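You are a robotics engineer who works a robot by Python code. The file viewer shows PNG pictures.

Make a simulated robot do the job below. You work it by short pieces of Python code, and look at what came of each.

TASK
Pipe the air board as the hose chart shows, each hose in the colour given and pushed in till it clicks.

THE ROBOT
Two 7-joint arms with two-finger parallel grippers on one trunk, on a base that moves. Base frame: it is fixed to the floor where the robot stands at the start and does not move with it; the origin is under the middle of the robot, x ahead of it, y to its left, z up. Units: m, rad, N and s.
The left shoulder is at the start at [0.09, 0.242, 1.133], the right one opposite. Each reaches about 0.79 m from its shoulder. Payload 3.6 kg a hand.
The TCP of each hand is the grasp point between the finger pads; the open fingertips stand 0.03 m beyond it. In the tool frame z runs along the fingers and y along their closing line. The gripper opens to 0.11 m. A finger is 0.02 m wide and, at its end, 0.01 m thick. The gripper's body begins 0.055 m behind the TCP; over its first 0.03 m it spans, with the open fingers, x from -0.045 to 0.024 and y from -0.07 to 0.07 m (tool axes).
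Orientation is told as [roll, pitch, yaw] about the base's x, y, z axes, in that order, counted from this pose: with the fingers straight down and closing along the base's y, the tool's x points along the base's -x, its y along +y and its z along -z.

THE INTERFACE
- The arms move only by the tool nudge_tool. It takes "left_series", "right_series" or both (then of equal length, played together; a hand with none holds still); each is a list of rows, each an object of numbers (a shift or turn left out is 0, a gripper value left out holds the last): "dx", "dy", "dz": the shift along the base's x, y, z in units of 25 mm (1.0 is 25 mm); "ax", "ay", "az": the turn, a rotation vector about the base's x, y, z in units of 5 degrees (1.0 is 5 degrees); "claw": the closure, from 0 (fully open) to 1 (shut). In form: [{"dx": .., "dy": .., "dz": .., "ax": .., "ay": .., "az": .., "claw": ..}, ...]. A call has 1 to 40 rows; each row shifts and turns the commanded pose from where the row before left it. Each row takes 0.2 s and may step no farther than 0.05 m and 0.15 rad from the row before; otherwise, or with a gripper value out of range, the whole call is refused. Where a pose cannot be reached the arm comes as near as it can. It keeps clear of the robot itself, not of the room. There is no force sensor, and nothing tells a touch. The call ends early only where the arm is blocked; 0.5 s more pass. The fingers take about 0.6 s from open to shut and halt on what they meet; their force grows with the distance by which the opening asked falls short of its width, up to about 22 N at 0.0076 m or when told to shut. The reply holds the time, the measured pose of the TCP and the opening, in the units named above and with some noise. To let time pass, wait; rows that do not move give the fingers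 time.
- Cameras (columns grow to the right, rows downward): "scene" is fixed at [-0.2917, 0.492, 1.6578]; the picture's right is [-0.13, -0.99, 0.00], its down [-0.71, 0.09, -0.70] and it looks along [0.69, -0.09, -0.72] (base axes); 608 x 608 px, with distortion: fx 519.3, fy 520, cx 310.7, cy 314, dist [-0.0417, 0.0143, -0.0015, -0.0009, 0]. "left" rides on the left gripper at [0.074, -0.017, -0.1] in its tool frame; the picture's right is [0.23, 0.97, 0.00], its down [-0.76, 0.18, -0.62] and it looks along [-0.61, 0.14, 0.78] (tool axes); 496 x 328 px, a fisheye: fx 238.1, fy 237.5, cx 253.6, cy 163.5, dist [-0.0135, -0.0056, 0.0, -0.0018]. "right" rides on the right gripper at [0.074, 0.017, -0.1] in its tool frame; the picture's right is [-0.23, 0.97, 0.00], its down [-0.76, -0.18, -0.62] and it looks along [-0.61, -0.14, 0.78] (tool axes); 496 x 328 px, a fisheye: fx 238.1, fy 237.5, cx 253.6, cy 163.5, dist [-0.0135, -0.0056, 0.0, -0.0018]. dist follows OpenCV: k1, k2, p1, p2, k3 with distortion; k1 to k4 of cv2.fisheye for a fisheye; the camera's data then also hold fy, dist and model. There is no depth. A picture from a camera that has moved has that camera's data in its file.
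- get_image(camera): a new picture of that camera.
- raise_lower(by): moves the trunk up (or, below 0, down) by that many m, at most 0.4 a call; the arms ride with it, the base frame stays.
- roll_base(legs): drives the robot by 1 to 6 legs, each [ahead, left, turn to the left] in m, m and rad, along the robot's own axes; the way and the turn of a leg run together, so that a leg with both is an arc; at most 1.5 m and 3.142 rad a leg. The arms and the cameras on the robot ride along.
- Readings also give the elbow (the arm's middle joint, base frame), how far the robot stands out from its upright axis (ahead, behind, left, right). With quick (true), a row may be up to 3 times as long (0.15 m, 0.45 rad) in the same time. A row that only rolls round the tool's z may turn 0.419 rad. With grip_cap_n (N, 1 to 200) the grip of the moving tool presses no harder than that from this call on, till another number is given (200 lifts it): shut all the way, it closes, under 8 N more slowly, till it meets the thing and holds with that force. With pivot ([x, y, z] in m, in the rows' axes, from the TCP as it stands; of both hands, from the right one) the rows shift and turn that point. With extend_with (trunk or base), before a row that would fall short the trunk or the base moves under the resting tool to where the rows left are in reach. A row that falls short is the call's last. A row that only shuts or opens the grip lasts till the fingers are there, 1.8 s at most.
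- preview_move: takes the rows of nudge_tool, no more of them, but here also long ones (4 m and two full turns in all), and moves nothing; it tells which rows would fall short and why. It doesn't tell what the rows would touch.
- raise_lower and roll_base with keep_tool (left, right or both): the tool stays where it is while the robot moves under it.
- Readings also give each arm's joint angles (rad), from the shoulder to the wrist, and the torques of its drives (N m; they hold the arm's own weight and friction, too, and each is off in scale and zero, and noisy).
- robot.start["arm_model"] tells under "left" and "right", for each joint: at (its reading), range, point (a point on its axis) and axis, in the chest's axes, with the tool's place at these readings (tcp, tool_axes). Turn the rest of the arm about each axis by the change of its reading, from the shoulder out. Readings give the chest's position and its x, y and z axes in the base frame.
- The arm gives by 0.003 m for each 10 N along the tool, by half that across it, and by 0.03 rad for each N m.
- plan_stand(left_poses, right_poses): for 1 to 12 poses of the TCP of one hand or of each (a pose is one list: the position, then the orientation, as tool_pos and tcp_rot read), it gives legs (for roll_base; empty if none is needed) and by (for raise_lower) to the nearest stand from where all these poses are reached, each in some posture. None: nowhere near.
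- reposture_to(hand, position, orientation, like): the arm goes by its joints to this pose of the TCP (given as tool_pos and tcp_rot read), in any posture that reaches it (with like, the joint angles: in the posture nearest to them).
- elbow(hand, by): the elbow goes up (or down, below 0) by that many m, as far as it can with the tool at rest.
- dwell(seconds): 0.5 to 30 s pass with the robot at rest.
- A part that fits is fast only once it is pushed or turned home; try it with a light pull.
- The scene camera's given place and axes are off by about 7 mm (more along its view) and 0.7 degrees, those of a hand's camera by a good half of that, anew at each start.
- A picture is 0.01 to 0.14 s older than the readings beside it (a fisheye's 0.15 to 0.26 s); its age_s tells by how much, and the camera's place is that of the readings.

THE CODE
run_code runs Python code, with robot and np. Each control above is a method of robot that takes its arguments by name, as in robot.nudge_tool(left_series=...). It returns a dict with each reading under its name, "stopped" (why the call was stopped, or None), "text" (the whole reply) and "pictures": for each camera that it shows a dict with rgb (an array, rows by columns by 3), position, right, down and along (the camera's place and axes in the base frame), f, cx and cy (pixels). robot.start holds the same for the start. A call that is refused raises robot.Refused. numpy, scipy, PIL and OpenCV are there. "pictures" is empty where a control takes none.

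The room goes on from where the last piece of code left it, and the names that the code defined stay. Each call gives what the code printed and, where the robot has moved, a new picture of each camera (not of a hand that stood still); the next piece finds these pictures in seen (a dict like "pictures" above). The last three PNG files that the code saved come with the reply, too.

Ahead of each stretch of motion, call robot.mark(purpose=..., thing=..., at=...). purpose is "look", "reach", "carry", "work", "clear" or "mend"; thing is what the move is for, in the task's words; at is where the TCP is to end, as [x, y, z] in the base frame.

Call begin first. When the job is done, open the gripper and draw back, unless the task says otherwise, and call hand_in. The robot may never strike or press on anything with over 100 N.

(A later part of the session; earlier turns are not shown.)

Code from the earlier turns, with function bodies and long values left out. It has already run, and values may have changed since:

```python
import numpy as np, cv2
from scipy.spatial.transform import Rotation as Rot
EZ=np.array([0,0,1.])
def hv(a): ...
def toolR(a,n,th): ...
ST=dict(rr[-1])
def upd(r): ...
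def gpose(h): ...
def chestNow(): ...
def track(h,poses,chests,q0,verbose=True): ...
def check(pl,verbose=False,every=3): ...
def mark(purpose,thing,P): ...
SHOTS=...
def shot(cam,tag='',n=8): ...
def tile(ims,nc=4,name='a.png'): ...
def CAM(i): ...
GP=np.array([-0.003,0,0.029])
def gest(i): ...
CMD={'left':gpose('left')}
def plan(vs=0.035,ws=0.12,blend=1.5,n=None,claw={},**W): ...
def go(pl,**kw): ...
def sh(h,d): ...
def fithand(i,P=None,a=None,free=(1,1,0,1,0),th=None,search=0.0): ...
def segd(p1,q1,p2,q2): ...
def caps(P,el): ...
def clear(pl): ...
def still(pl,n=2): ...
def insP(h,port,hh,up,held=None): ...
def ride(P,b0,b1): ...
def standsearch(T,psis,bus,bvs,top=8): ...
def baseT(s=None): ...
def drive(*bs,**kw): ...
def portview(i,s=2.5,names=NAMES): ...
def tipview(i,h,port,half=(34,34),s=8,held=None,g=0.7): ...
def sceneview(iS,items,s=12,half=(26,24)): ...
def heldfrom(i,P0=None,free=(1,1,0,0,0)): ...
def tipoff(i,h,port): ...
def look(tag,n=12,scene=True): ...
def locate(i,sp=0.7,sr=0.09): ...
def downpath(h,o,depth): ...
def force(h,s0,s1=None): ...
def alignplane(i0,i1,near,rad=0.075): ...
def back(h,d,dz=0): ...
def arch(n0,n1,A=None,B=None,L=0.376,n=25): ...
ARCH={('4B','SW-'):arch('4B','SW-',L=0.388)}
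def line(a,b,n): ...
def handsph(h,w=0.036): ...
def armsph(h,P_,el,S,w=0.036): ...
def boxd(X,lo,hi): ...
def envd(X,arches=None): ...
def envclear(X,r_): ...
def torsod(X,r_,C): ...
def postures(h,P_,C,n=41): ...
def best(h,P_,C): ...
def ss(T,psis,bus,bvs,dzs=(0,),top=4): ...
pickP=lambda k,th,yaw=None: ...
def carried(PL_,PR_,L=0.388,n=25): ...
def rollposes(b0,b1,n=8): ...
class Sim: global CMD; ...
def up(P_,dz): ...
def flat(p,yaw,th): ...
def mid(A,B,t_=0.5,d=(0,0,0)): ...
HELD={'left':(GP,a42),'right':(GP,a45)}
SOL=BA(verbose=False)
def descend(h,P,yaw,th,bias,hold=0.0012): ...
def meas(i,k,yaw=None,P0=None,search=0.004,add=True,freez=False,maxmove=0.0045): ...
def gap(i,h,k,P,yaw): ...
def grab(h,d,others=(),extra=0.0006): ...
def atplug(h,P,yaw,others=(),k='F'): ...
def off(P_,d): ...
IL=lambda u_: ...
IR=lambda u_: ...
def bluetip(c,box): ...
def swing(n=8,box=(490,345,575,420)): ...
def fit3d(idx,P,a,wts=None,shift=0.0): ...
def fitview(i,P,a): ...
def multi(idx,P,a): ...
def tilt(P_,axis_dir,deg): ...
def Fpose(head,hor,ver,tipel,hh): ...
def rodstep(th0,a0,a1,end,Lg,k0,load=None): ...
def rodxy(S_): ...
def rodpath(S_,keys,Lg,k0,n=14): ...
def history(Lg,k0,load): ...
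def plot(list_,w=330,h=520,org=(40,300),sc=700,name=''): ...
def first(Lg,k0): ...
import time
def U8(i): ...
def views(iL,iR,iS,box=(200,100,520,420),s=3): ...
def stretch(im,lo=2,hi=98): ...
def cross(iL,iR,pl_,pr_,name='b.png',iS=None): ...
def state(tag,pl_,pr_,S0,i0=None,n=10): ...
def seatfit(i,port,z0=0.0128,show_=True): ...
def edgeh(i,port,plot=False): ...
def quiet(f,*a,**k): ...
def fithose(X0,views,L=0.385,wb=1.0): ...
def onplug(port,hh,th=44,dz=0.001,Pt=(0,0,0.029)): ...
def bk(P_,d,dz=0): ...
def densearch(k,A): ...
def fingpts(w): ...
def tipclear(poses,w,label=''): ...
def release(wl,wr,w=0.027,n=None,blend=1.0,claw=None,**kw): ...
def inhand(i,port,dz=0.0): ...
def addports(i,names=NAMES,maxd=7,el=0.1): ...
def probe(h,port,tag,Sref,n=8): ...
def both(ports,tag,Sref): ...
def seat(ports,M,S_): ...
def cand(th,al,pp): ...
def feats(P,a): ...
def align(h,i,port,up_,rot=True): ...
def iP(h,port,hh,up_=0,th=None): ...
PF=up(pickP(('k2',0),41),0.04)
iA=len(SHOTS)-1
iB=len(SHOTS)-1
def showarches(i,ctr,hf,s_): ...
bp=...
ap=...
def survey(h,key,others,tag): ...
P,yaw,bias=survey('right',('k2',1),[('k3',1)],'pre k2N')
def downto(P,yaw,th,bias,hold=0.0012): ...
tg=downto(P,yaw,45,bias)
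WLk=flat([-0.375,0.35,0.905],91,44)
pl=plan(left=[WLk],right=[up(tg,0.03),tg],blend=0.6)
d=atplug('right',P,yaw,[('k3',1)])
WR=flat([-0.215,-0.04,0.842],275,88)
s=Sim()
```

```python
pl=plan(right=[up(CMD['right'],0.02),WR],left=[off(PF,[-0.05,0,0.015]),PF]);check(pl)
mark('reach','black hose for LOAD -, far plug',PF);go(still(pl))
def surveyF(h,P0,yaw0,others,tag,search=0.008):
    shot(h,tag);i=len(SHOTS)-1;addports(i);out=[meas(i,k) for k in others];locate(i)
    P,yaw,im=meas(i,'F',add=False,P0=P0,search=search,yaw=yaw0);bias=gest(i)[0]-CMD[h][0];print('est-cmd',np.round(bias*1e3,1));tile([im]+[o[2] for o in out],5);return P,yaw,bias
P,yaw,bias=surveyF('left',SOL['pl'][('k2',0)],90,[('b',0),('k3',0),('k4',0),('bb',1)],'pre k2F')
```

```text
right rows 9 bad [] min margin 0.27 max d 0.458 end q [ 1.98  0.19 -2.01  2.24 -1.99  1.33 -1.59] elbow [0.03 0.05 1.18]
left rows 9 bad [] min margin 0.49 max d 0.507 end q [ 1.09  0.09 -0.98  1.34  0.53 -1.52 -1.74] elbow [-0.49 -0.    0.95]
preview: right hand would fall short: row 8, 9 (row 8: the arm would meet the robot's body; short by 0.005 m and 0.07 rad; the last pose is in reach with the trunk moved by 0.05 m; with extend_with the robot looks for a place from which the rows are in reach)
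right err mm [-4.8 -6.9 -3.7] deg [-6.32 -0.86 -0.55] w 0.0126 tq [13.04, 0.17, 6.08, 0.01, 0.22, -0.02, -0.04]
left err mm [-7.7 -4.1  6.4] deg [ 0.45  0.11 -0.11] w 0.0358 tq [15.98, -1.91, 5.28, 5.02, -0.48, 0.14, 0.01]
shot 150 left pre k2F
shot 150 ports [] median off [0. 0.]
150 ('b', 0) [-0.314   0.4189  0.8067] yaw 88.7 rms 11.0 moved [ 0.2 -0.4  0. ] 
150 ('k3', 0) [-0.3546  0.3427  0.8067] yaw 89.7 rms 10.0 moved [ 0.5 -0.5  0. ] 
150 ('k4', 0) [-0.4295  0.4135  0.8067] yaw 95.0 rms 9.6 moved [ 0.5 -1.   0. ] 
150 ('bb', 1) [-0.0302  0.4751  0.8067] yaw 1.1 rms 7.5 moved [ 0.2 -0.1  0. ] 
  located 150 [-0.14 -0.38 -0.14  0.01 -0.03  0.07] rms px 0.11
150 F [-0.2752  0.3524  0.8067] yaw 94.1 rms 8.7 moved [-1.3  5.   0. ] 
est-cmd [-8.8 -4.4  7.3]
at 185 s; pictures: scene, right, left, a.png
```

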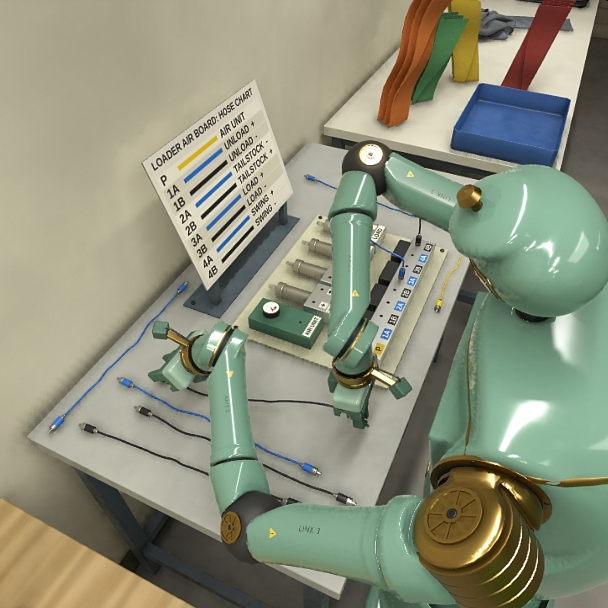

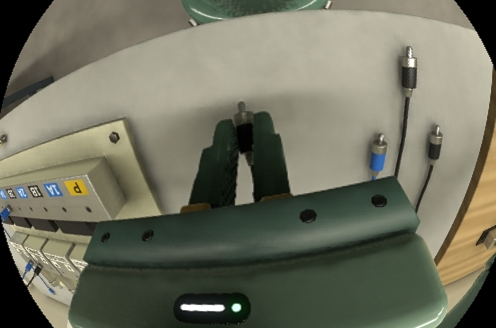

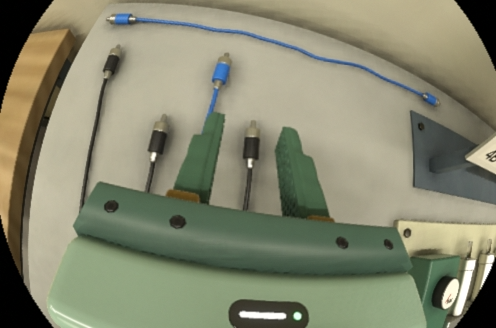

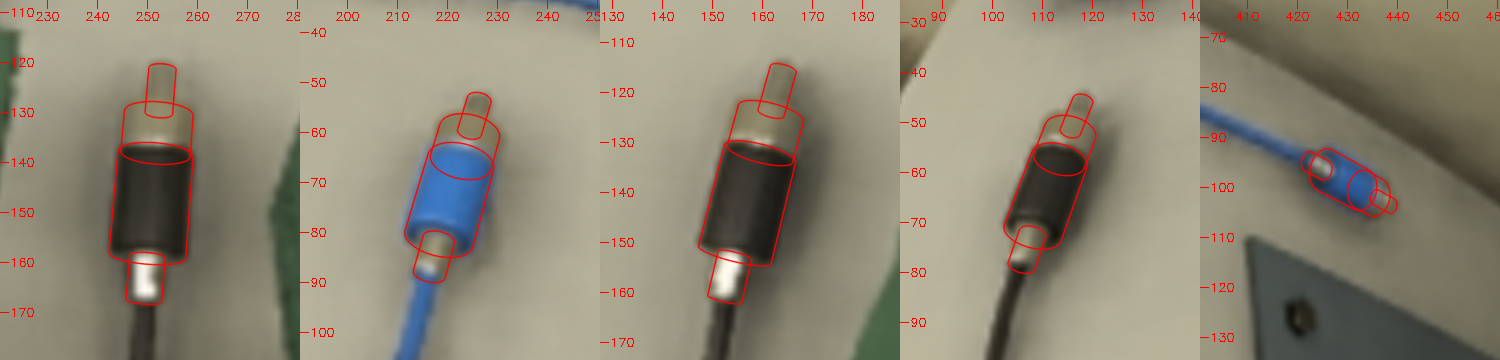

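```python
print(ST['text'][:900] if 'text' in ST else list(ST))
keepL=CMD['left'];CMD['left']=pl[1]['left'][7];bias=gest(len(SHOTS)-1)[0]-CMD['left'][0];print('left bias',bias*1e3)
p,R=gpose('right');print('right vs row 8',(p-pl[1]['right'][7][0])*1e3,np.degrees(Rot.from_matrix(R@pl[1]['right'][7][1].T).as_rotvec()))
def check(pl,verbose=False,every=3):
    rows,poses=pl
    for h,ps in poses.items():
        o=track(h,ps,[chestNow()]*len(ps),ST[h+'_joint angles'],False)
        bad=[i for i,x in enumerate(o) if x is None];g=[x for x in o if x is not None]
        print(h,'rows',len(ps),'bad',bad,'min margin %.2f'%min(x[2] for x in g),'max d %.3f'%max(x[3] for x in g),'end q',np.round(g[-1][0],2),'elbow',np.round(g[-1][1],2))
    r=robot.preview_move(**rows)
    if 'every row is in reach' not in r['text']: raise RuntimeError('preview: '+r['text'])
```

```text
t: 184.4
left_tool_pos: [0.362, 0.6894, 0.8742]
left_tcp_rot: [-0.003, 0.863, -2.137]
left_grip_width: 0.0358
left_joint angles: [1.103, 0.136, -1.011, 1.398, 0.565, -1.55, -1.705]
left_joint torques: [15.98, -1.91, 5.28, 5.02, -0.48, 0.14, 0.01]
left_elbow: [0.0005, 0.5322, 0.9516]
right_tool_pos: [0.2174, 0.3444, 0.8674]
right_tcp_rot: [-0.006, 0.146, 1.086]
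right_grip_width: 0.0126
right_joint angles: [2.03, 0.157, -2.058, 2.18, -1.775, 1.208, -1.667]
right_joint torques: [13.04, 0.17, 6.08, 0.01, 0.22, -0.02, -0.04]
right_elbow: [0.4729, 0.2991, 1.1993]
right hand out of reach, approached as far as the arm can: row 8 (row 8: the arm would meet the robot's body; short by 0.006 m and 0.07 rad)
left joints allow a turn about the tool's z of: [2.094, -2.443]
right joints allow a turn about the tool's z of: [5.411, -1.222]
trunk travel left (down, up): [-0.248, 0.515]
robot x, y, heading:
left bias [-2.6426 -4.3975  5.4046]
right vs row 8 [-1.6484 -5.2525 -2.8036] [-3.7843 -0.727  -0.3203]
at 185 s; pictures: none, as the robot has not moved
```

```python
p,R=gpose('right');CMD['right']=(p-np.array([0.003,-0.002,-0.0005]),Rot.from_rotvec(-np.radians([0.6,-0.3,0.2])).as_matrix()@R)
tg=downto(P,yaw,41,bias+[0.0005,0.0005,0]);pl=plan(left=[up(tg,0.014),tg],n=4,blend=0);check(pl)
mark('reach','black hose for LOAD -, far plug',tg);go(still(pl))
d=atplug('left',P,yaw,[('b',0),('k3',0),('k4',0),('bb',1)])
```

```text
left rows 4 bad [] min margin 0.44 max d 0.534 end q [ 1.08  0.03 -1.02  1.16  0.41 -1.41 -1.67] elbow [-0.47 -0.    0.94]
left err mm [-1.4 -2.6  5.2] deg [ 0.5  -0.   -0.13] w 0.0358 tq [15.9, -2.41, 4.92, 5.04, -0.43, 0.01, -0.03]
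shot 151 left at F
shot 151 ports [] median off [0. 0.]
151 ('b', 0) [-0.314   0.4192  0.8067] yaw 88.5 rms 13.8 moved [ 0.2 -0.   0. ] 
151 ('k3', 0) [-0.3551  0.3426  0.8067] yaw 89.5 rms 11.1 moved [-0.  -0.6  0. ] 
151 ('k4', 0) [-0.4302  0.4142  0.8067] yaw 94.9 rms 11.0 moved [-0.2 -0.3  0. ] 
151 ('bb', 1) [-0.0305  0.4739  0.8067] yaw 2.5 rms 9.8 moved [-0.1 -1.3  0. ] 
151 tmp [-0.2749  0.3516  0.8067] yaw 94.3 rms 9.4 moved [ 0.3 -0.8  0. ] 
  located 151 [-0.24 -0.76  0.49  0.01  0.06 -0.06] rms px 0.16
151 F [-0.2752  0.3524  0.8067] yaw 94.4 rms 9.4 moved [ 0.  -0.1  0. ] 
plug - grasp point mm [-0.3 -0.5 -0.6] corner height mm 1.16 yaw diff 0.3 est-cmd [-1.8 -3.5  4.8]
at 186 s; pictures: scene, left, a.png
```

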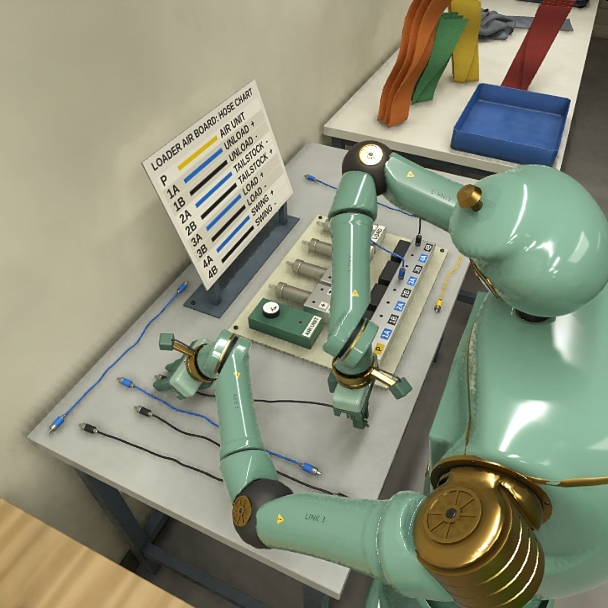

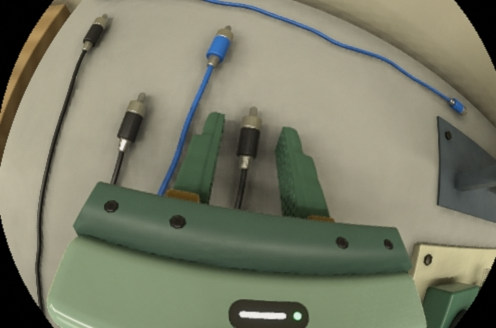

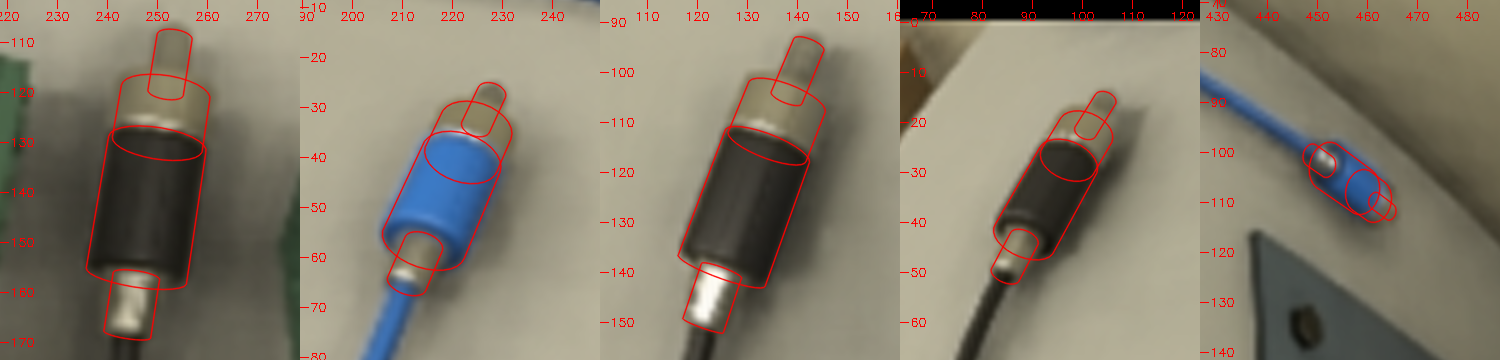

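```python
grab('left',d,[('b',0),('k3',0),('k4',0),('bb',1)],extra=0.0012)
S2=baseT()
for hf,hn in((103,288),):
    ss([('left',insP('left','LOAD-',hf,0)),('right',insP('right','3B',hn,0))],(32,36,40,44),np.arange(-0.03,0.12,0.02),(-0.34,-0.36,-0.38,-0.40),top=8)
```

```text
left err mm [-1.7 -3.2  4.6] deg [ 0.45 -0.04  0.06] w 0.0128 tq [15.67, -3.11, 4.51, 4.14, -0.38, 0.12, 0.0]
shot 152 left closed
shot 152 ports [] median off [0. 0.]
152 ('b', 0) [-0.314   0.4187  0.8067] yaw 88.7 rms 13.4 moved [ 0.2 -0.5  0. ] 
152 ('k3', 0) [-0.3546  0.3428  0.8067] yaw 89.6 rms 11.2 moved [ 0.5 -0.4  0. ] 
152 ('k4', 0) [-0.4291  0.4135  0.8067] yaw 95.1 rms 10.7 moved [ 0.9 -1.   0. ] 
152 ('bb', 1) [-0.0323  0.474   0.8067] yaw 3.1 rms 9.1 moved [-1.9 -1.2  0. ] 
  located 152 [-0.02 -0.22 -0.68  0.02  0.02  0.05] rms px 0.12
shot 152 in hand P [-2.97 -0.11 29.  ] theta 40.6 side 0.0 rms 10.3
   corner height mm 0.51 tip y -0.11
  0.79 (-0.01, -0.38, 32.0, 0.0) mg 0.34 d 0.57 el [0.2  0.04 1.14] arm 0.039 arch4B hand 0.008 arch3A tor 0.31 | mg 0.34 d 0.41 el [ 0.45 -0.35  1.11] arm 0.086 arch4B hand 0.029 arch3A tor 0.12
  0.78 (-0.03, -0.36, 32.0, 0.0) mg 0.33 d 0.56 el [0.04 0.16 1.04] arm 0.039 arch3A hand 0.008 arch3A tor 0.34 | mg 0.34 d 0.40 el [ 0.44 -0.36  1.11] arm 0.086 arch4B hand 0.029 arch3A tor 0.12
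  0.73 (0.01, -0.4, 32.0, 0.0) mg 0.39 d 0.57 el [0.21 0.04 1.13] arm 0.037 arch4B hand 0.008 arch3A tor 0.32 | mg 0.33 d 0.43 el [ 0.45 -0.36  1.07] arm 0.086 arch4B hand 0.029 arch3A tor 0.11
  0.73 (-0.03, -0.38, 32.0, 0.0) mg 0.29 d 0.58 el [0.18 0.05 1.13] arm 0.038 arch3A hand 0.008 arch3A tor 0.32 | mg 0.41 d 0.42 el [ 0.43 -0.36  1.11] arm 0.086 arch4B hand 0.029 arch3A tor 0.14
  0.72 (-0.03, -0.34, 32.0, 0.0) mg 0.35 d 0.55 el [0.03 0.19 1.03] arm 0.042 arch3A hand 0.008 arch3A tor 0.33 | mg 0.29 d 0.38 el [ 0.45 -0.36  1.07] arm 0.086 arch4B hand 0.029 arch3A tor 0.11
  0.71 (0.03, -0.4, 32.0, 0.0) mg 0.39 d 0.56 el [0.23 0.04 1.14] arm 0.037 arch4B hand 0.008 arch3A tor 0.32 | mg 0.28 d 0.43 el [ 0.46 -0.34  1.11] arm 0.086 arch4B hand 0.029 arch3A tor 0.10
  0.71 (0.01, -0.38, 32.0, 0.0) mg 0.33 d 0.55 el [0.22 0.04 1.14] arm 0.039 arch4B hand 0.008 arch3A tor 0.30 | mg 0.28 d 0.41 el [ 0.46 -0.34  1.11] arm 0.086 arch4B hand 0.029 arch3A tor 0.10
  0.69 (-0.01, -0.36, 32.0, 0.0) mg 0.32 d 0.55 el [0.04 0.17 1.04] arm 0.042 arch3A hand 0.008 arch3A tor 0.34 | mg 0.28 d 0.40 el [ 0.46 -0.35  1.11] arm 0.086 arch4B hand 0.029 arch3A tor 0.11
at 187 s; pictures: scene, left
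```

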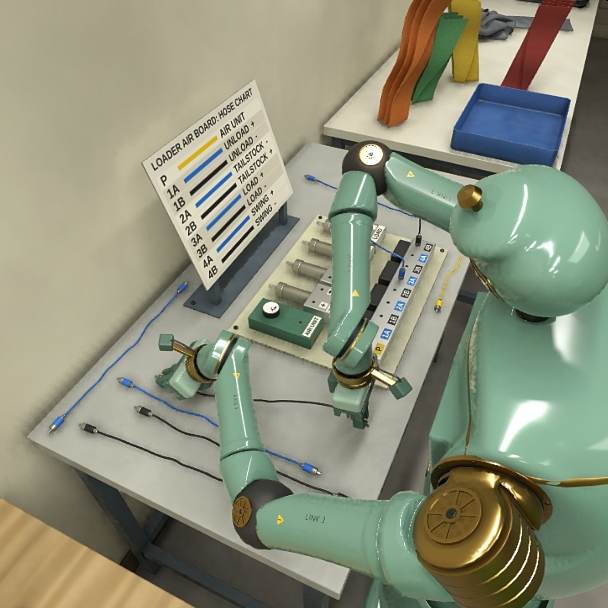

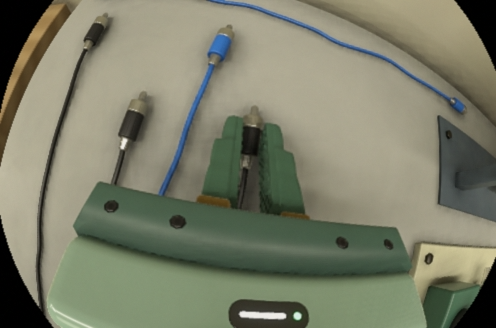

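```python
S3=np.array([-0.01,-0.375,33.]);HF,HN=103,288
IL=lambda u_,hh=None:insP('left','LOAD-',hh or HF,u_);IR=lambda u_,hh=None:insP('right','3B',hh or HN,u_)
CL3=off(IL(0.125,128),[-0.005,0.035,0]);CR3=off(IR(0.125,280),[0,-0.012,0])
CL_=ride(CL3,S3,S2);CR_=ride(CR3,S3,S2);print(CL_[0],CR_[0])
l1=off(CMD['left'],[0,-0.010,0.03]);r1=off(CMD['right'],[0,0.012,0.012])
l2=(np.array([-0.36,0.275,0.885]),mid(l1,CL_,0.72)[1]);r2=(np.array([-0.28,0.03,0.885]),mid(r1,CR_,0.8)[1])
wl=[l1,l2,CL_];wr=[r1,r2,CR_]
s=Sim();s.hose=True;s.arms(left=wl,right=wr);s.roll(S3)
dl=[off(IL(0.09,108),[0.004,0.012,0]),IL(0.012)];dr=[IR(0.09),IR(0.012)]
s.arms(left=dl,right=dr)
pl=plan(left=wl,right=wr)
def chords(pl):
    o=[]
    for A,B in zip(pl[1]['left'],pl[1]['right']):
        E=[P_[0]+P_[1]@(HELD[h][0]-GP-HELD[h][1]*0.0205) for h,P_ in(('left',A),('right',B))];o.append(np.linalg.norm(E[0]-E[1]))
    return np.round(o,3)
print(chords(pl));check(pl)
```

```text
[-0.5306  0.2432  0.9911] [-0.4258  0.0458  0.991 ]
    left rows 22 bad [] mg 0.33 d 0.527 |J6| 1.45 q [ 1.2   0.61 -0.26  1.25  2.45 -2.54 -0.09] el [-0.66 -0.02  1.01]
    right rows 22 bad [] mg 0.16 d 0.366 |J6| 0.88 q [ 2.09  0.07 -1.79  2.03 -2.35  0.88 -2.22] el [-0.01  0.04  1.22]
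arms | lhand 14 woodstuff@21, larm -8 woodstuff@21, rtor 36 @4, hose 9 table@0, slack 176 @21
roll | lhand 14 chart@4, larm 23 chart@4, slack 176 @0
    left rows 7 bad [] mg 0.28 d 0.560 |J6| 2.49 q [ 1.2   0.53 -0.51  0.95  2.43 -2.49 -0.68] el [0.06 0.13 1.  ]
    right rows 7 bad [] mg 0.32 d 0.400 |J6| 0.66 q [ 1.83  0.03 -1.96  1.89 -2.54  0.69 -2.28] el [ 0.45 -0.34  1.14]
arms | lhand 3 arch3A@6, larm 17 arch3A@6, rhand 33 arch3A@6, hose 11 arch4B@6, slack 178 @0
[0.362 0.346 0.334 0.325 0.317 0.308 0.3   0.292 0.284 0.277 0.269 0.262 0.255 0.248 0.242 0.237 0.234 0.231 0.228 0.226 0.225 0.224]
left rows 22 bad [] min margin 0.33 max d 0.527 end q [ 1.2   0.61 -0.26  1.25  2.45 -2.54 -0.09] elbow [-0.66 -0.02  1.01]
right rows 22 bad [] min margin 0.16 max d 0.366 end q [ 2.09  0.07 -1.79  2.03 -2.35  0.88 -2.22] elbow [-0.01  0.04  1.22]
at 187 s; pictures: scene
```

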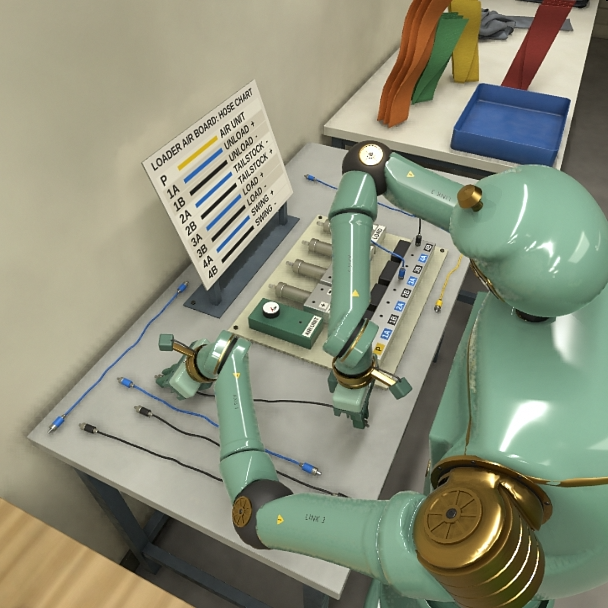

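```python
for hf,dF,dN,up_ in((135,[0.008,0.012,0],[0.0,-0.02,0],0.15),(140,[0.015,0.015,0],[0.005,-0.015,0],0.14),(130,[0.012,0.005,0],[0.005,-0.02,0],0.16)):
    CL3=off(IL(up_,hf),dF);CR3=off(IR(up_,283),dN)
    CL_=ride(CL3,S3,S2);CR_=ride(CR3,S3,S2);print(CL_[0],CR_[0])
    l2=(np.array([-0.35,0.275,0.89]),mid(l1,CL_,0.7)[1]);r2=(np.array([-0.28,0.035,0.89]),mid(r1,CR_,0.8)[1])
    wl=[l1,l2,CL_];wr=[r1,r2,CR_]
    s=Sim();s.hose=True;s.arms(left=wl,right=wr);s.roll(S3)
    dl=[off(IL(0.11,106),[0.006,0.008,0]),IL(0.012)];dr=[IR(0.11),IR(0.012)]
    s.arms(left=dl,right=dr)
```

```text
[-0.5043  0.2416  1.0161] [-0.4191  0.0414  1.016 ]
    left rows 22 bad [] mg 0.33 d 0.527 |J6| 1.45 q [ 1.19  0.61 -0.26  1.41  2.37 -2.43  0.07] el [-0.66 -0.02  1.01]
    right rows 22 bad [] mg 0.18 d 0.363 |J6| 0.85 q [ 2.13  0.12 -1.75  2.05 -2.21  0.85 -2.34] el [0.01 0.04 1.24]
arms | lhand 45 woodstuff@21, larm 20 woodstuff@21, rtor 36 @0, hose 9 table@0, slack 179 @21
roll | lhand 44 chart@4, larm 58 chart@4, slack 179 @0
    left rows 9 bad [] mg 0.21 d 0.560 |J6| 2.47 q [ 1.2   0.53 -0.51  0.95  2.43 -2.49 -0.68] el [0.06 0.13 1.  ]
    right rows 9 bad [] mg 0.33 d 0.400 |J6| 0.68 q [ 1.79  0.05 -1.92  1.89 -2.53  0.73 -2.36] el [ 0.45 -0.35  1.13]
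arms | lhand 3 arch3A@8, larm 17 arch3A@8, rhand 33 arch3A@8, hose 11 arch4B@8, slack 181 @0
[-0.503   0.2491  1.0061] [-0.4206  0.0483  1.006 ]
    left rows 22 bad [] mg 0.32 d 0.527 |J6| 1.45 q [ 1.13  0.56 -0.17  1.45  2.26 -2.43  0.13] el [-0.65 -0.02  1.  ]
    right rows 22 bad [] mg 0.18 d 0.367 |J6| 0.80 q [ 2.14  0.11 -1.79  2.03 -2.22  0.8  -2.31] el [0.   0.04 1.24]
arms | lhand 51 woodstuff@21, larm 24 woodstuff@21, rtor 36 @0, hose 9 table@0, slack 180 @21
roll | lhand 40 chart@4, hose 57 arch3A@6, slack 180 @0
    left rows 10 bad [] mg 0.21 d 0.560 |J6| 2.47 q [ 1.2   0.53 -0.51  0.95  2.43 -2.49 -0.68] el [0.06 0.13 1.  ]
    right rows 10 bad [] mg 0.33 d 0.400 |J6| 0.72 q [ 1.69  0.08 -1.83  1.89 -2.53  0.82 -2.5 ] el [ 0.46 -0.35  1.1 ]
arms | lhand 3 arch3A@9, larm 17 arch3A@9, rhand 33 arch3A@9, hose 11 arch4B@9, slack 181 @0
[-0.4962  0.2412  1.0261] [-0.4164  0.0456  1.026 ]
    left rows 21 bad [] mg 0.32 d 0.527 |J6| 1.46 q [ 1.25  0.6  -0.3   1.34  2.46 -2.5   0.06] el [-0.65 -0.01  1.02]
    right rows 21 bad [] mg 0.18 d 0.365 |J6| 0.77 q [ 2.22  0.12 -1.79  2.04 -2.13  0.77 -2.32] el [0.01 0.03 1.26]
arms | lhand 49 woodstuff@20, larm 26 woodstuff@20, rtor 36 @0, hose 9 table@0, slack 183 @20
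roll | lhand 48 chart@4, larm 54 chart@4, slack 183 @0
    left rows 8 bad [] mg 0.21 d 0.560 |J6| 2.48 q [ 1.2   0.53 -0.51  0.95  2.43 -2.49 -0.68] el [0.06 0.13 1.  ]
    right rows 8 bad [] mg 0.32 d 0.400 |J6| 0.62 q [ 1.83  0.03 -1.96  1.89 -2.54  0.69 -2.28] el [ 0.45 -0.34  1.14]
arms | lhand 3 arch3A@7, larm 17 arch3A@7, rhand 33 arch3A@7, hose 11 arch4B@7, slack 185 @0
at 187 s; pictures: none, as the robot has not moved
```

```python
CL3=off(IL(0.15,135),[0.008,0.012,0]);CR3=off(IR(0.15,283),[0,-0.02,0])
CL_=ride(CL3,S3,S2);CR_=ride(CR3,S3,S2)
l2=(np.array([-0.35,0.275,0.89]),mid(l1,CL_,0.7)[1]);r2=(np.array([-0.28,0.035,0.89]),mid(r1,CR_,0.8)[1])
pl=plan(left=[l1,l2,CL_],right=[r1,r2,CR_]);check(pl);print(chords(pl))
def go(pl,**kw):
    r=upd(robot.nudge_tool(**pl[0],**kw))
    if 'out of reach' in r['text'] or r['stopped']: print('>> !!!',r['stopped'],[l for l in r['text'].splitlines() if 'reach' in l or 'block' in l])
    for h,ps in pl[1].items():
        CMD[h]=ps[-1]
        p,R=gpose(h);print(h,'err mm',np.round((p-ps[-1][0])*1e3,1),'deg',np.round(np.degrees(Rot.from_matrix(R@ps[-1][1].T).as_rotvec()),2),'w',ST[h+'_grip_width'])
    time.sleep(0.35);return r
mark('carry','black hose 3B to LOAD -',IL(0));go(pl)
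iL,iR,iS=look('k2 carry',n=6)
tile([fithand(iL,*HELD['left'],free=(1,1,0,0,0))[2],fithand(iR,*HELD['right'],free=(1,1,0,0,0))[2]],2,'a.png');print(HELD)
```

```text
left rows 22 bad [] min margin 0.33 max d 0.527 end q [ 1.19  0.61 -0.26  1.41  2.37 -2.43  0.07] elbow [-0.66 -0.02  1.01]
right rows 22 bad [] min margin 0.18 max d 0.363 end q [ 2.13  0.12 -1.75  2.05 -2.21  0.85 -2.34] elbow [0.01 0.04 1.24]
[0.361 0.346 0.334 0.324 0.315 0.306 0.297 0.288 0.28  0.272 0.264 0.256 0.249 0.241 0.235 0.231 0.228 0.225 0.223 0.22  0.219 0.218]
left err mm [-2.9  0.6  5.5] deg [-0.09  0.42 -0.03] w 0.0128
right err mm [ 1.7 -0.3  4.6] deg [ 0.61  0.88 -0.1 ] w 0.0128
shot 153 left k2 carry
shot 154 right k2 carry
shot 155 scene k2 carry
shot 153 in hand P [-2.83  2.15 29.16] theta 40.6 side 0.0 rms 17.5
shot 154 in hand P [-1.98 -0.55 28.09] theta 45.6 side 0.0 rms 17.0
{'left': (array([-0.003 , -0.0001,  0.029 ]), array([0.6506, 0.    , 0.7594])), 'right': (array([-0.0021, -0.0002,  0.028 ]), array([0.7144, 0.    , 0.6997]))}
at 192 s; pictures: scene, right, left, a.png
```

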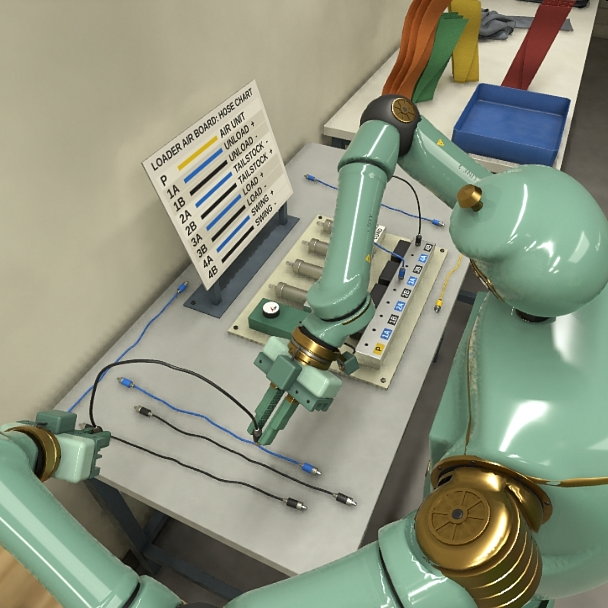

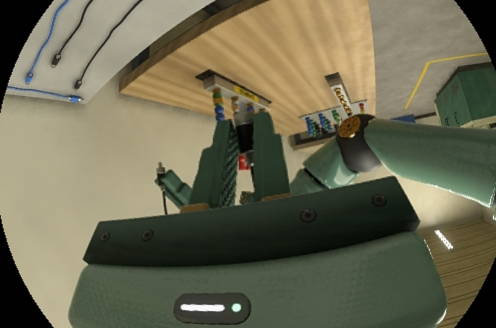

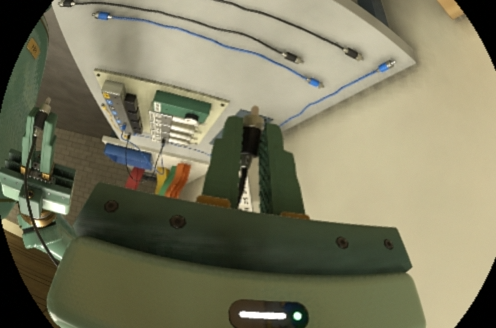

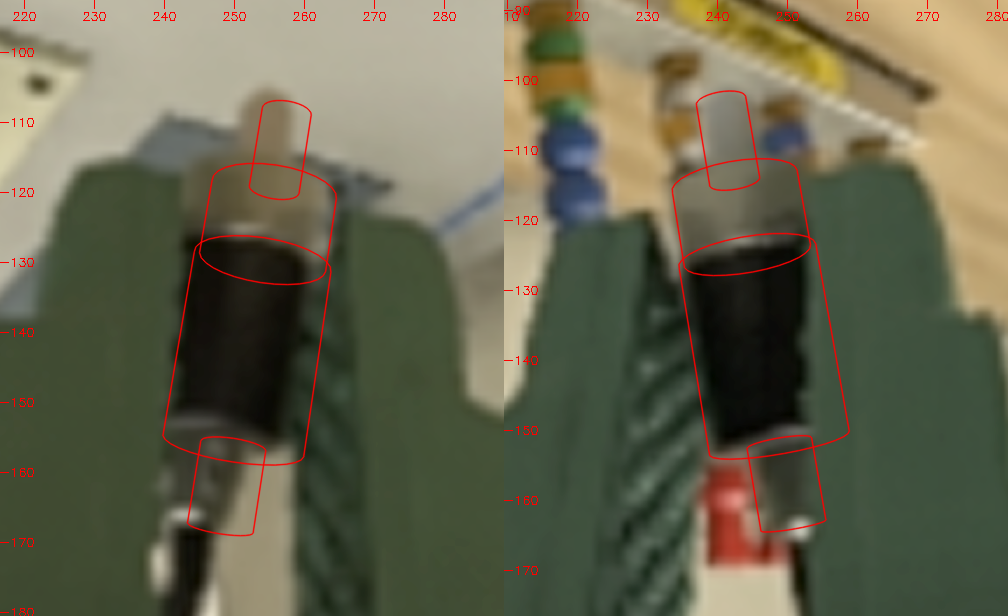

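```python
s=Sim();s.hose=True;s.roll(S3)
drive(S3)
iL,iR,iS=look('k2 above',n=8)
for i in (iL,iR): addports(i);locate(i)
for h,i in(('left',iL),('right',iR)): print(h,'est-cmd',np.round((gest(i)[0]-CMD[h][0])*1e3,1))
views(iL,iR,iS,box=(250,80,530,360))
```

```text
roll | lhand 44 chart@4, larm 58 chart@4, slack 179 @0
[[0.09004590476270274, -0.2271050289056941, -0.9959871663865427]]
left G [0.3468 0.1604 1.0204] z [ 0.455 -0.457 -0.764] x [-0.538  0.543 -0.645] w 0.0128 q [ 1.21  0.65 -0.3   1.41  2.38 -2.38  0.05] el [0.03 0.15 1.02]
right G [ 0.2257 -0.0251  1.0201] z [-0.153  0.709 -0.688] x [ 0.153 -0.671 -0.726] w 0.0126 q [ 2.33  0.08 -1.9   2.08 -2.2   0.64 -2.09] el [ 0.43 -0.38  1.29]
base [-0.0048 -0.3734 32.7959] chest [ 0.055 -0.338  1.135] t 195.2
shot 156 left k2 above
shot 157 right k2 above
shot 158 scene k2 above
shot 156 ports [] median off [0. 0.]
shot 157 ports ['AIR', 'TAIL+', 'TAIL-', 'UNL+', 'UNL-', 'SW+', 'LOAD-'] median off [-0.11 -0.31]
  located 157 [ 0.41  0.24  0.13 -0.04 -0.03 -0.01] rms px 0.11
left est-cmd [-1.5  2.1  6.2]
right est-cmd [-0.1 -0.9  4.2]
at 195 s; pictures: scene, right, left, a.png, b.png
```

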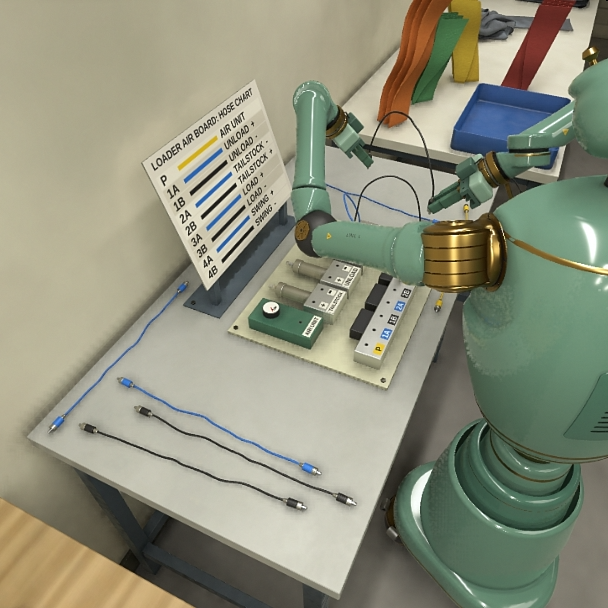

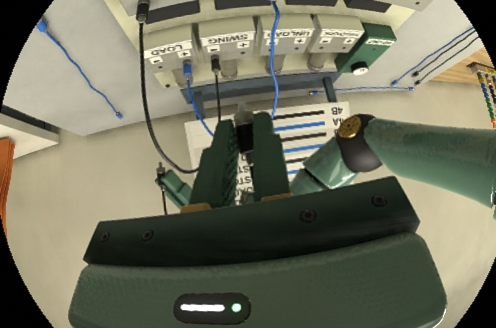

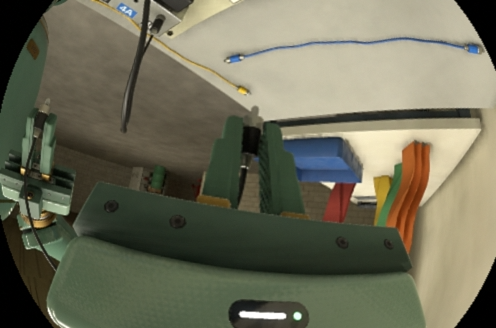

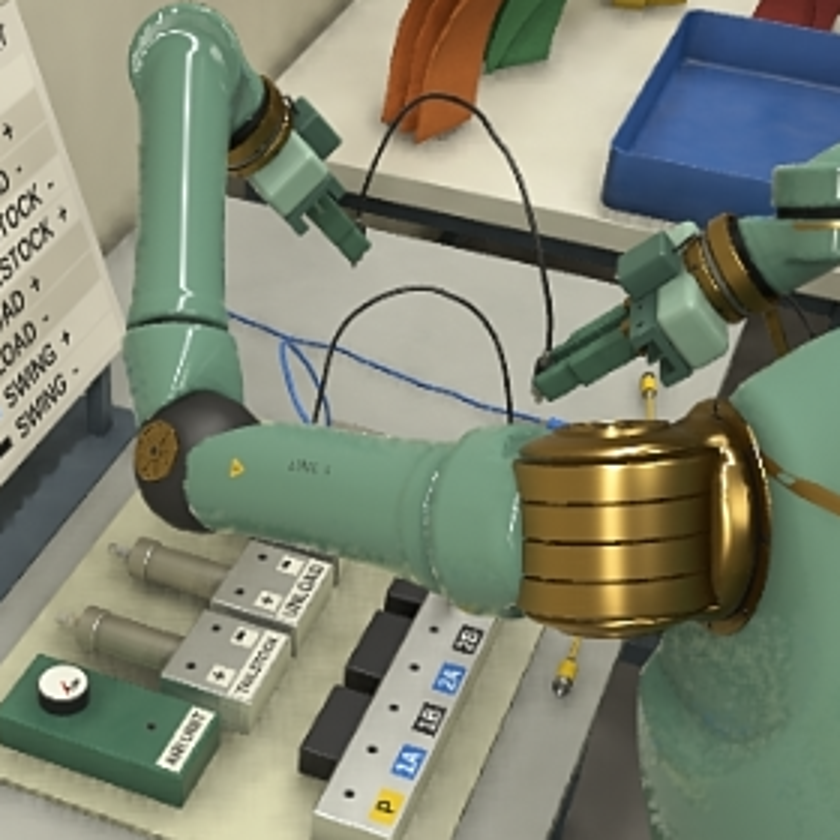

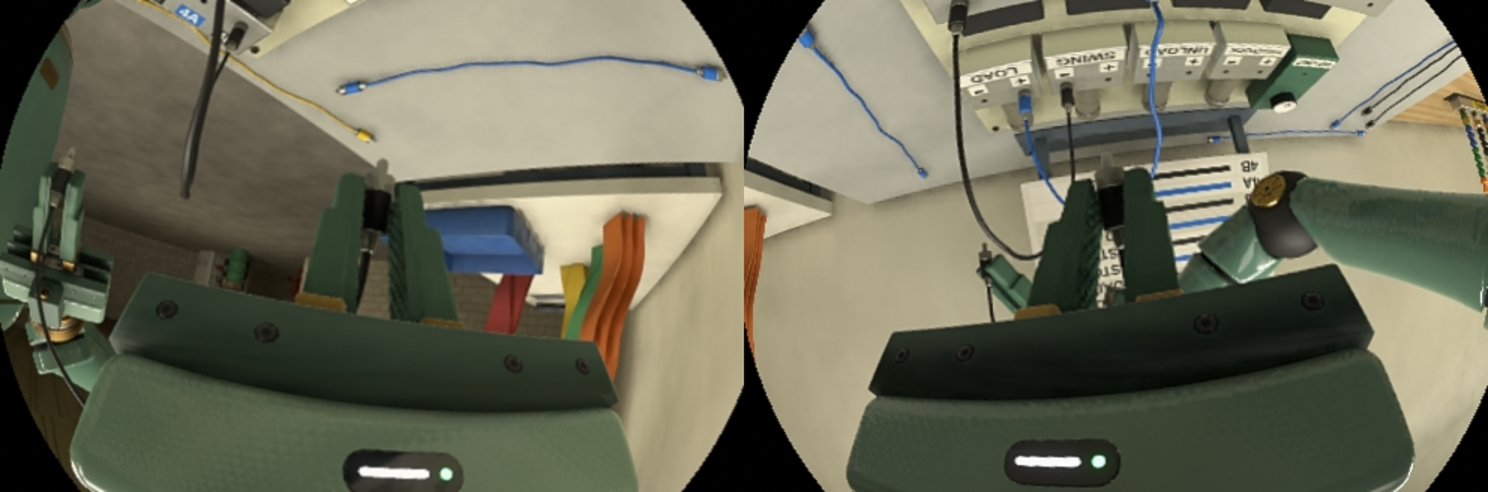

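```python
BL=np.array([-0.005,-0.0013,0.0045]);BRt=np.array([0,-0.0025,0.0005])
dl=[off(IL(0.11,106),[0.008,0.008,0]),off(IL(0.04),-BL),off(IL(0.009),-BL)];dr=[IR(0.11),off(IR(0.04),-BRt),off(IR(0.009),-BRt)]
s=Sim();s.arms(left=dl,right=dr);pl=plan(left=dl,right=dr,vs=0.03,blend=1);check(pl)
for h in CMD: tipclear(pl[1][h],0.013,h)
go(still(pl,2));ports=dict(left='LOAD-',right='3B')
def hoverlook(ports,tag,refit=True):
    iL,iR,iS=look(tag,n=14);ims=[]
    for h,i in(('left',iL),('right',iR)):
        addports(i);locate(i);P,a,im=fithand(i,*HELD[h],free=(1,0,0,0,0));print('   slid mm %.2f'%((P-HELD[h][0])@a*1e3));ims+=tipview(i,h,ports[h],half=(30,46),s=7)
    tile(ims,4,'a.png');cross(iL,iR,ports['left'],ports['right'],iS=iS);return iL,iR,iS
iL,iR,iS=hoverlook(ports,'k2 hover')
```

```text
left rows 9 bad [] mg 0.20 d 0.565 |J6| 2.41 q [ 1.2   0.52 -0.51  0.9   2.4  -2.48 -0.72] el [0.07 0.13 1.  ]
    right rows 9 bad [] mg 0.33 d 0.407 |J6| 0.54 q [ 1.82  0.   -1.96  1.86 -2.53  0.68 -2.28] el [ 0.45 -0.34  1.14]
arms | lhand 5 arch3A@7, larm 11 arch3A@8, rhand 31 arch3A@8
left rows 10 bad [] min margin 0.19 max d 0.565 end q [ 1.2   0.52 -0.51  0.9   2.4  -2.48 -0.72] elbow [0.07 0.13 1.  ]
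right rows 10 bad [] min margin 0.33 max d 0.407 end q [ 1.82  0.   -1.96  1.86 -2.53  0.68 -2.28] elbow [ 0.45 -0.34  1.14]
left fingers: 3A 25@8, cyl 18@9
right fingers: 3A 23@9, manif 21@9
left err mm [-3.2  2.4  7.2] deg [0.68 0.2  0.19] w 0.0128
right err mm [ 2.2 -1.2  4.1] deg [ 1.17  0.34 -0.15] w 0.0127
shot 159 left k2 hover
shot 160 right k2 hover
shot 161 scene k2 hover
shot 159 ports ['1B', '2A', '2B', '3B', '4A', 'SW+', 'LOAD-'] median off [-0.93  0.01]
  located 159 [ 1.09 -0.58  0.26 -0.08  0.   -0.11] rms px 0.12
shot 159 in hand P [-2.17 -0.11 29.93] theta 40.6 side 0.0 rms 19.3
   slid mm 1.23
left LOAD- tip-port mm [ 1.99  4.07 11.49] axis lean deg [-0.4  0.5]
shot 160 ports ['P', '1A', '1B', '2A', '2B', '3B', '4A'] median off [-0.38 -0.28]
  located 160 [ 1.05 -0.18  0.46 -0.02 -0.09  0.03] rms px 0.07
shot 160 in hand P [-1.84 -0.2  28.23] theta 45.6 side 0.0 rms 15.3
   slid mm 0.38
right 3B tip-port mm [ 0.26  2.13 11.99] axis lean deg [-0.3  1.1]
at 199 s; pictures: scene, right, left, a.png, b.png
```

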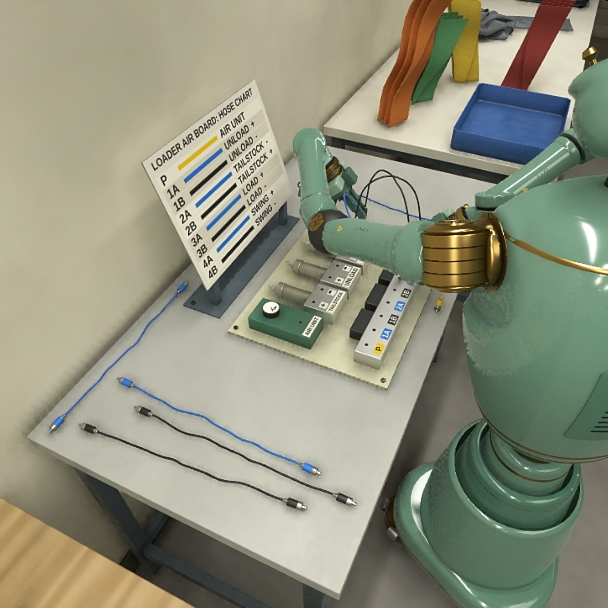

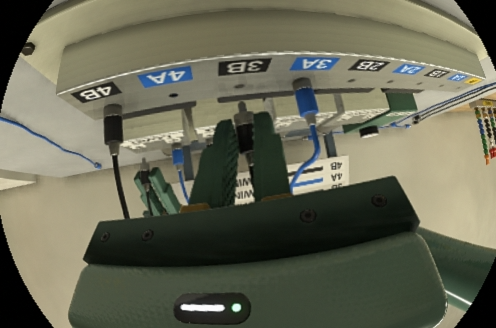

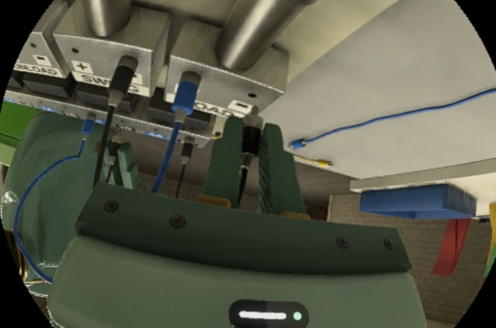

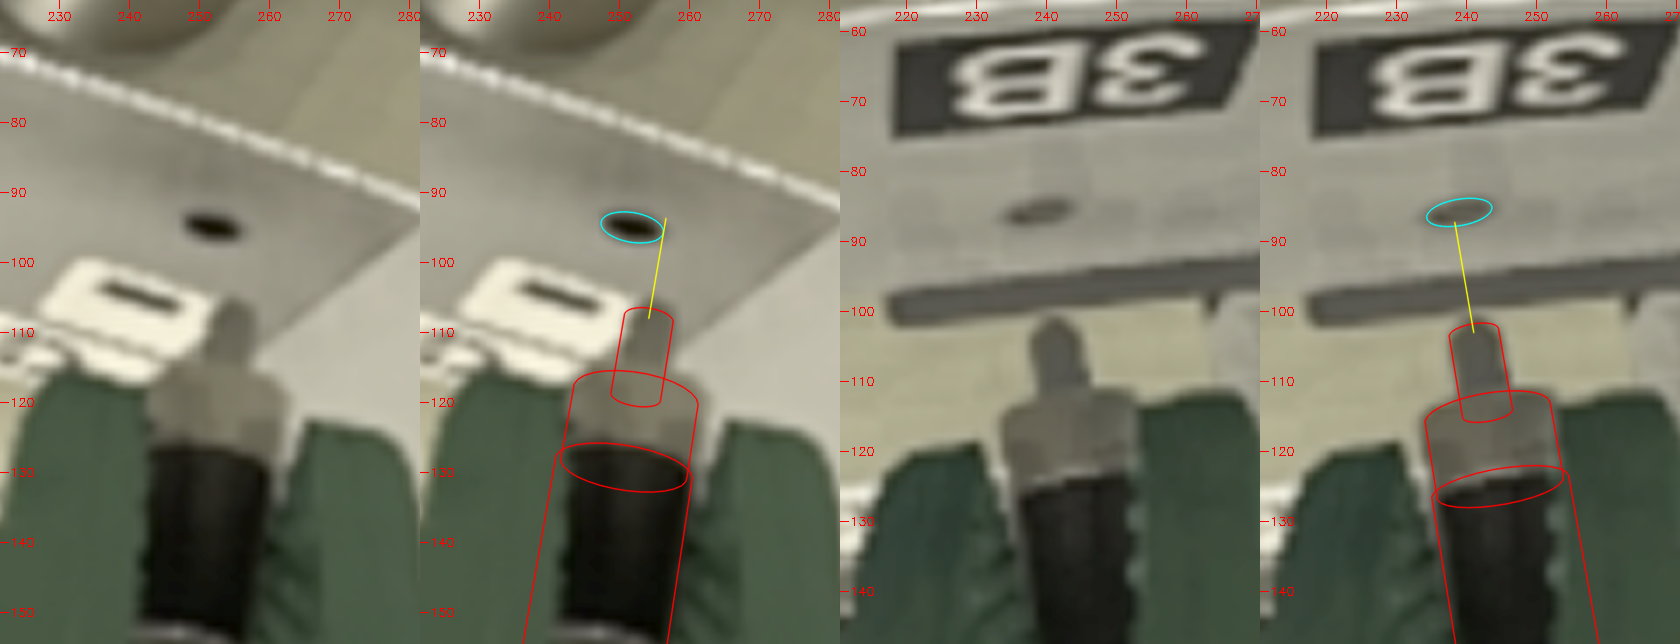

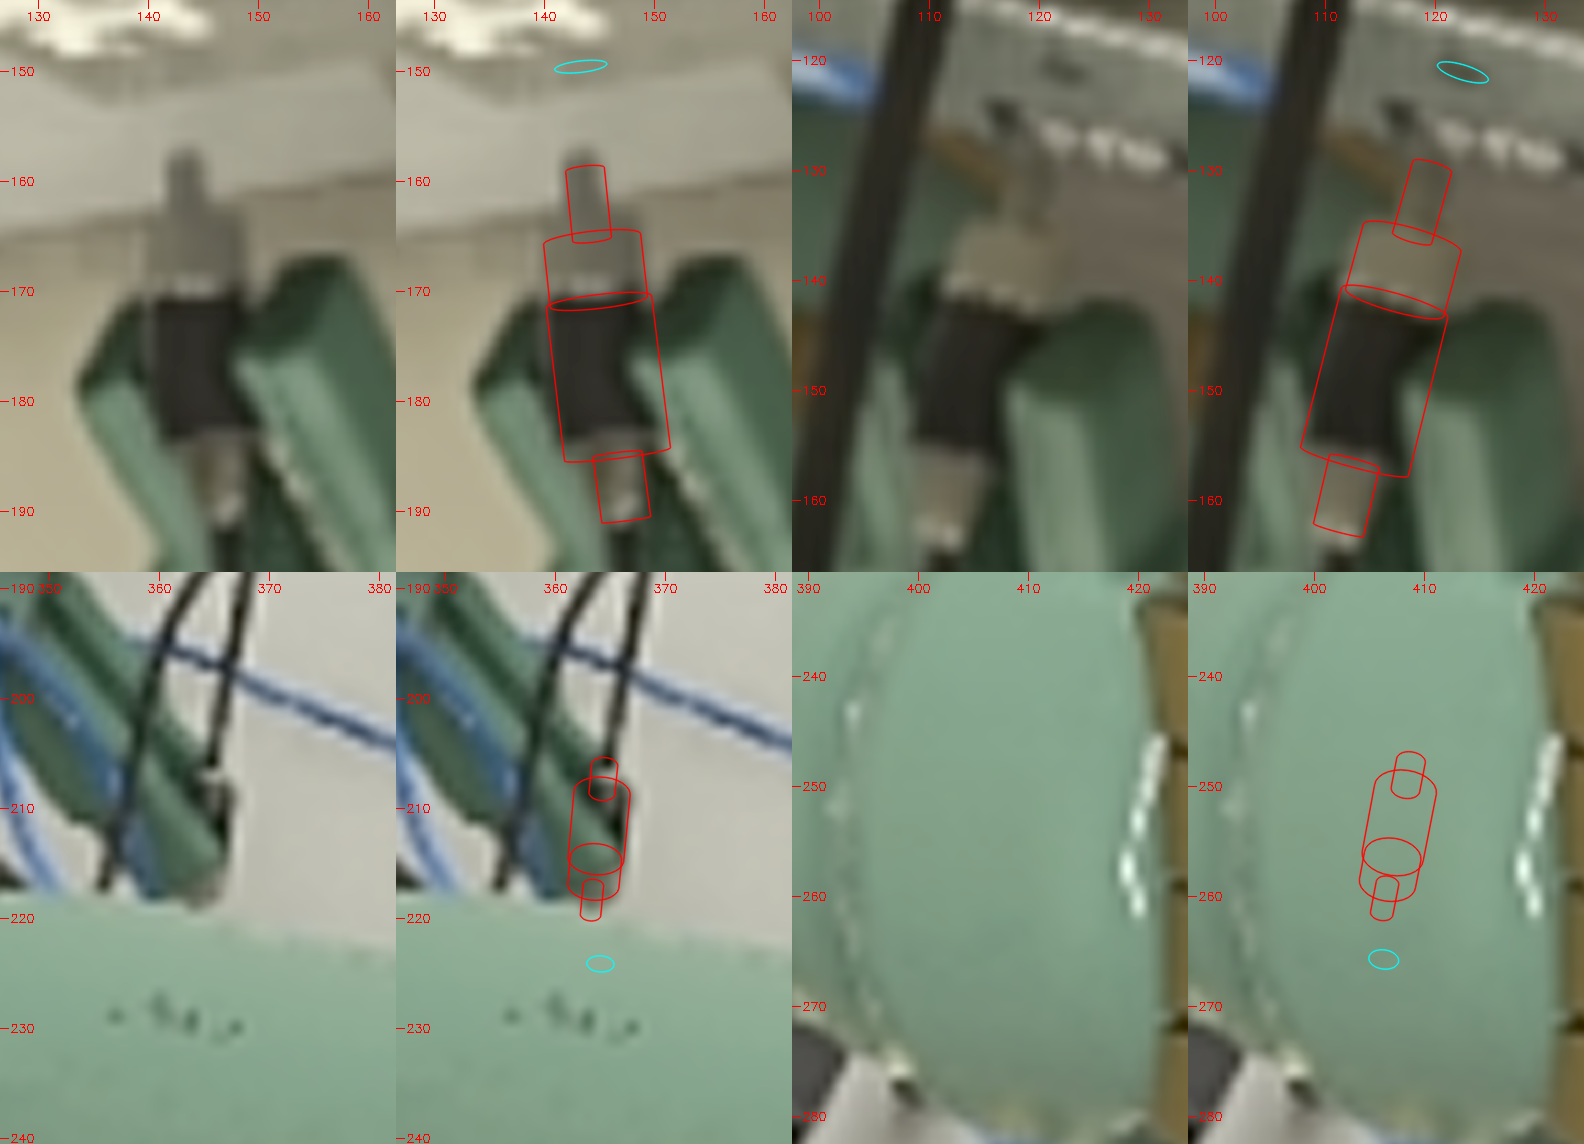

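```python
def slide(h,al,y=0): HELD[h]=(HELD[h][0]+HELD[h][1]*al*1e-3+[0,y*1e-3,0],HELD[h][1])
slide('left',1.0,0.25);slide('right',0.35)
def near(ports,iL,iR,thing,auto=True):
    T={h:align(h,i,ports[h],0.003,False) for h,i in(('left',iL),('right',iR))}
    pl=plan(n=3,blend=0,**{h:[up(mid(CMD[h],T[h],0.9),0.003),T[h]] for h in T});quiet(check,pl);quiet(go,still(pl,2));S_=dict(ST);M=both(ports,'near',S_)
    tile(sum([tipview(M[h]['i'],h,p_,half=(30,38),s=7) for h,p_ in ports.items()],[]),4,'b.png')
    if auto and all(np.hypot(*M[h]['o'][:2])<0.0019 and M[h]['o'][2]>0.0012 for h in ports):
        mark('work',thing,sh('left',[0,0,-0.012]));return M,S_,seat(ports,M,S_)
    return M,S_,None
M,S0,r=near(ports,iL,iR,'black hose 3B to LOAD -')
```

```text
>> left LOAD- near t 199.9 tip [1.22 0.47 3.29] edge 6.1 F [0. 0. 0.] w 0.0128 ports 4
>> right 3B near t 199.9 tip [ 0.54 -0.21  3.39] edge 5.1 F [0. 0. 0.] w 0.0127 ports 6
left LOAD- tip-port mm [1.22 0.47 3.29] axis lean deg [-0.3  0.5]
right 3B tip-port mm [ 0.54 -0.21  3.39] axis lean deg [-0.3  1.1]
>> left LOAD- in t 201.0 tip [-0.25 -0.54 -2.94] edge 7.7 F [-1.8 -0.1  5.2] w 0.0128 ports 3
>> right 3B in t 201.0 tip [-0.14  0.62 -3.16] edge 7.0 F [0.2 4.  5.1] w 0.0127 ports 5
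>> left LOAD- home t 202.1 tip [-0.12 -0.06 -8.55] edge 8.0 F [ 0.5  2.2 19.3] w 0.0128 ports 1
>> right 3B home t 202.1 tip [-0.4   0.88 -9.06] edge 7.8 F [ 0.2  2.9 16.5] w 0.0127 ports 4
>> left LOAD- light pull t 203.7 tip [-0.21 -0.32 -8.89] edge 8.0 F [ 0.4  3.3 -1.3] w 0.0128 ports 1
>> right 3B light pull t 203.7 tip [-0.14  0.76 -9.04] edge 8.0 F [ 0.7  0.2 -9.4] w 0.0127 ports 5
left LOAD- tip-port mm [-0.21 -0.32 -8.89] axis lean deg [-0.3  0.5]
right 3B tip-port mm [-0.14  0.76 -9.04] axis lean deg [-0.2  0.7]
at 204 s; pictures: scene, right, left, b.png, a.png
```

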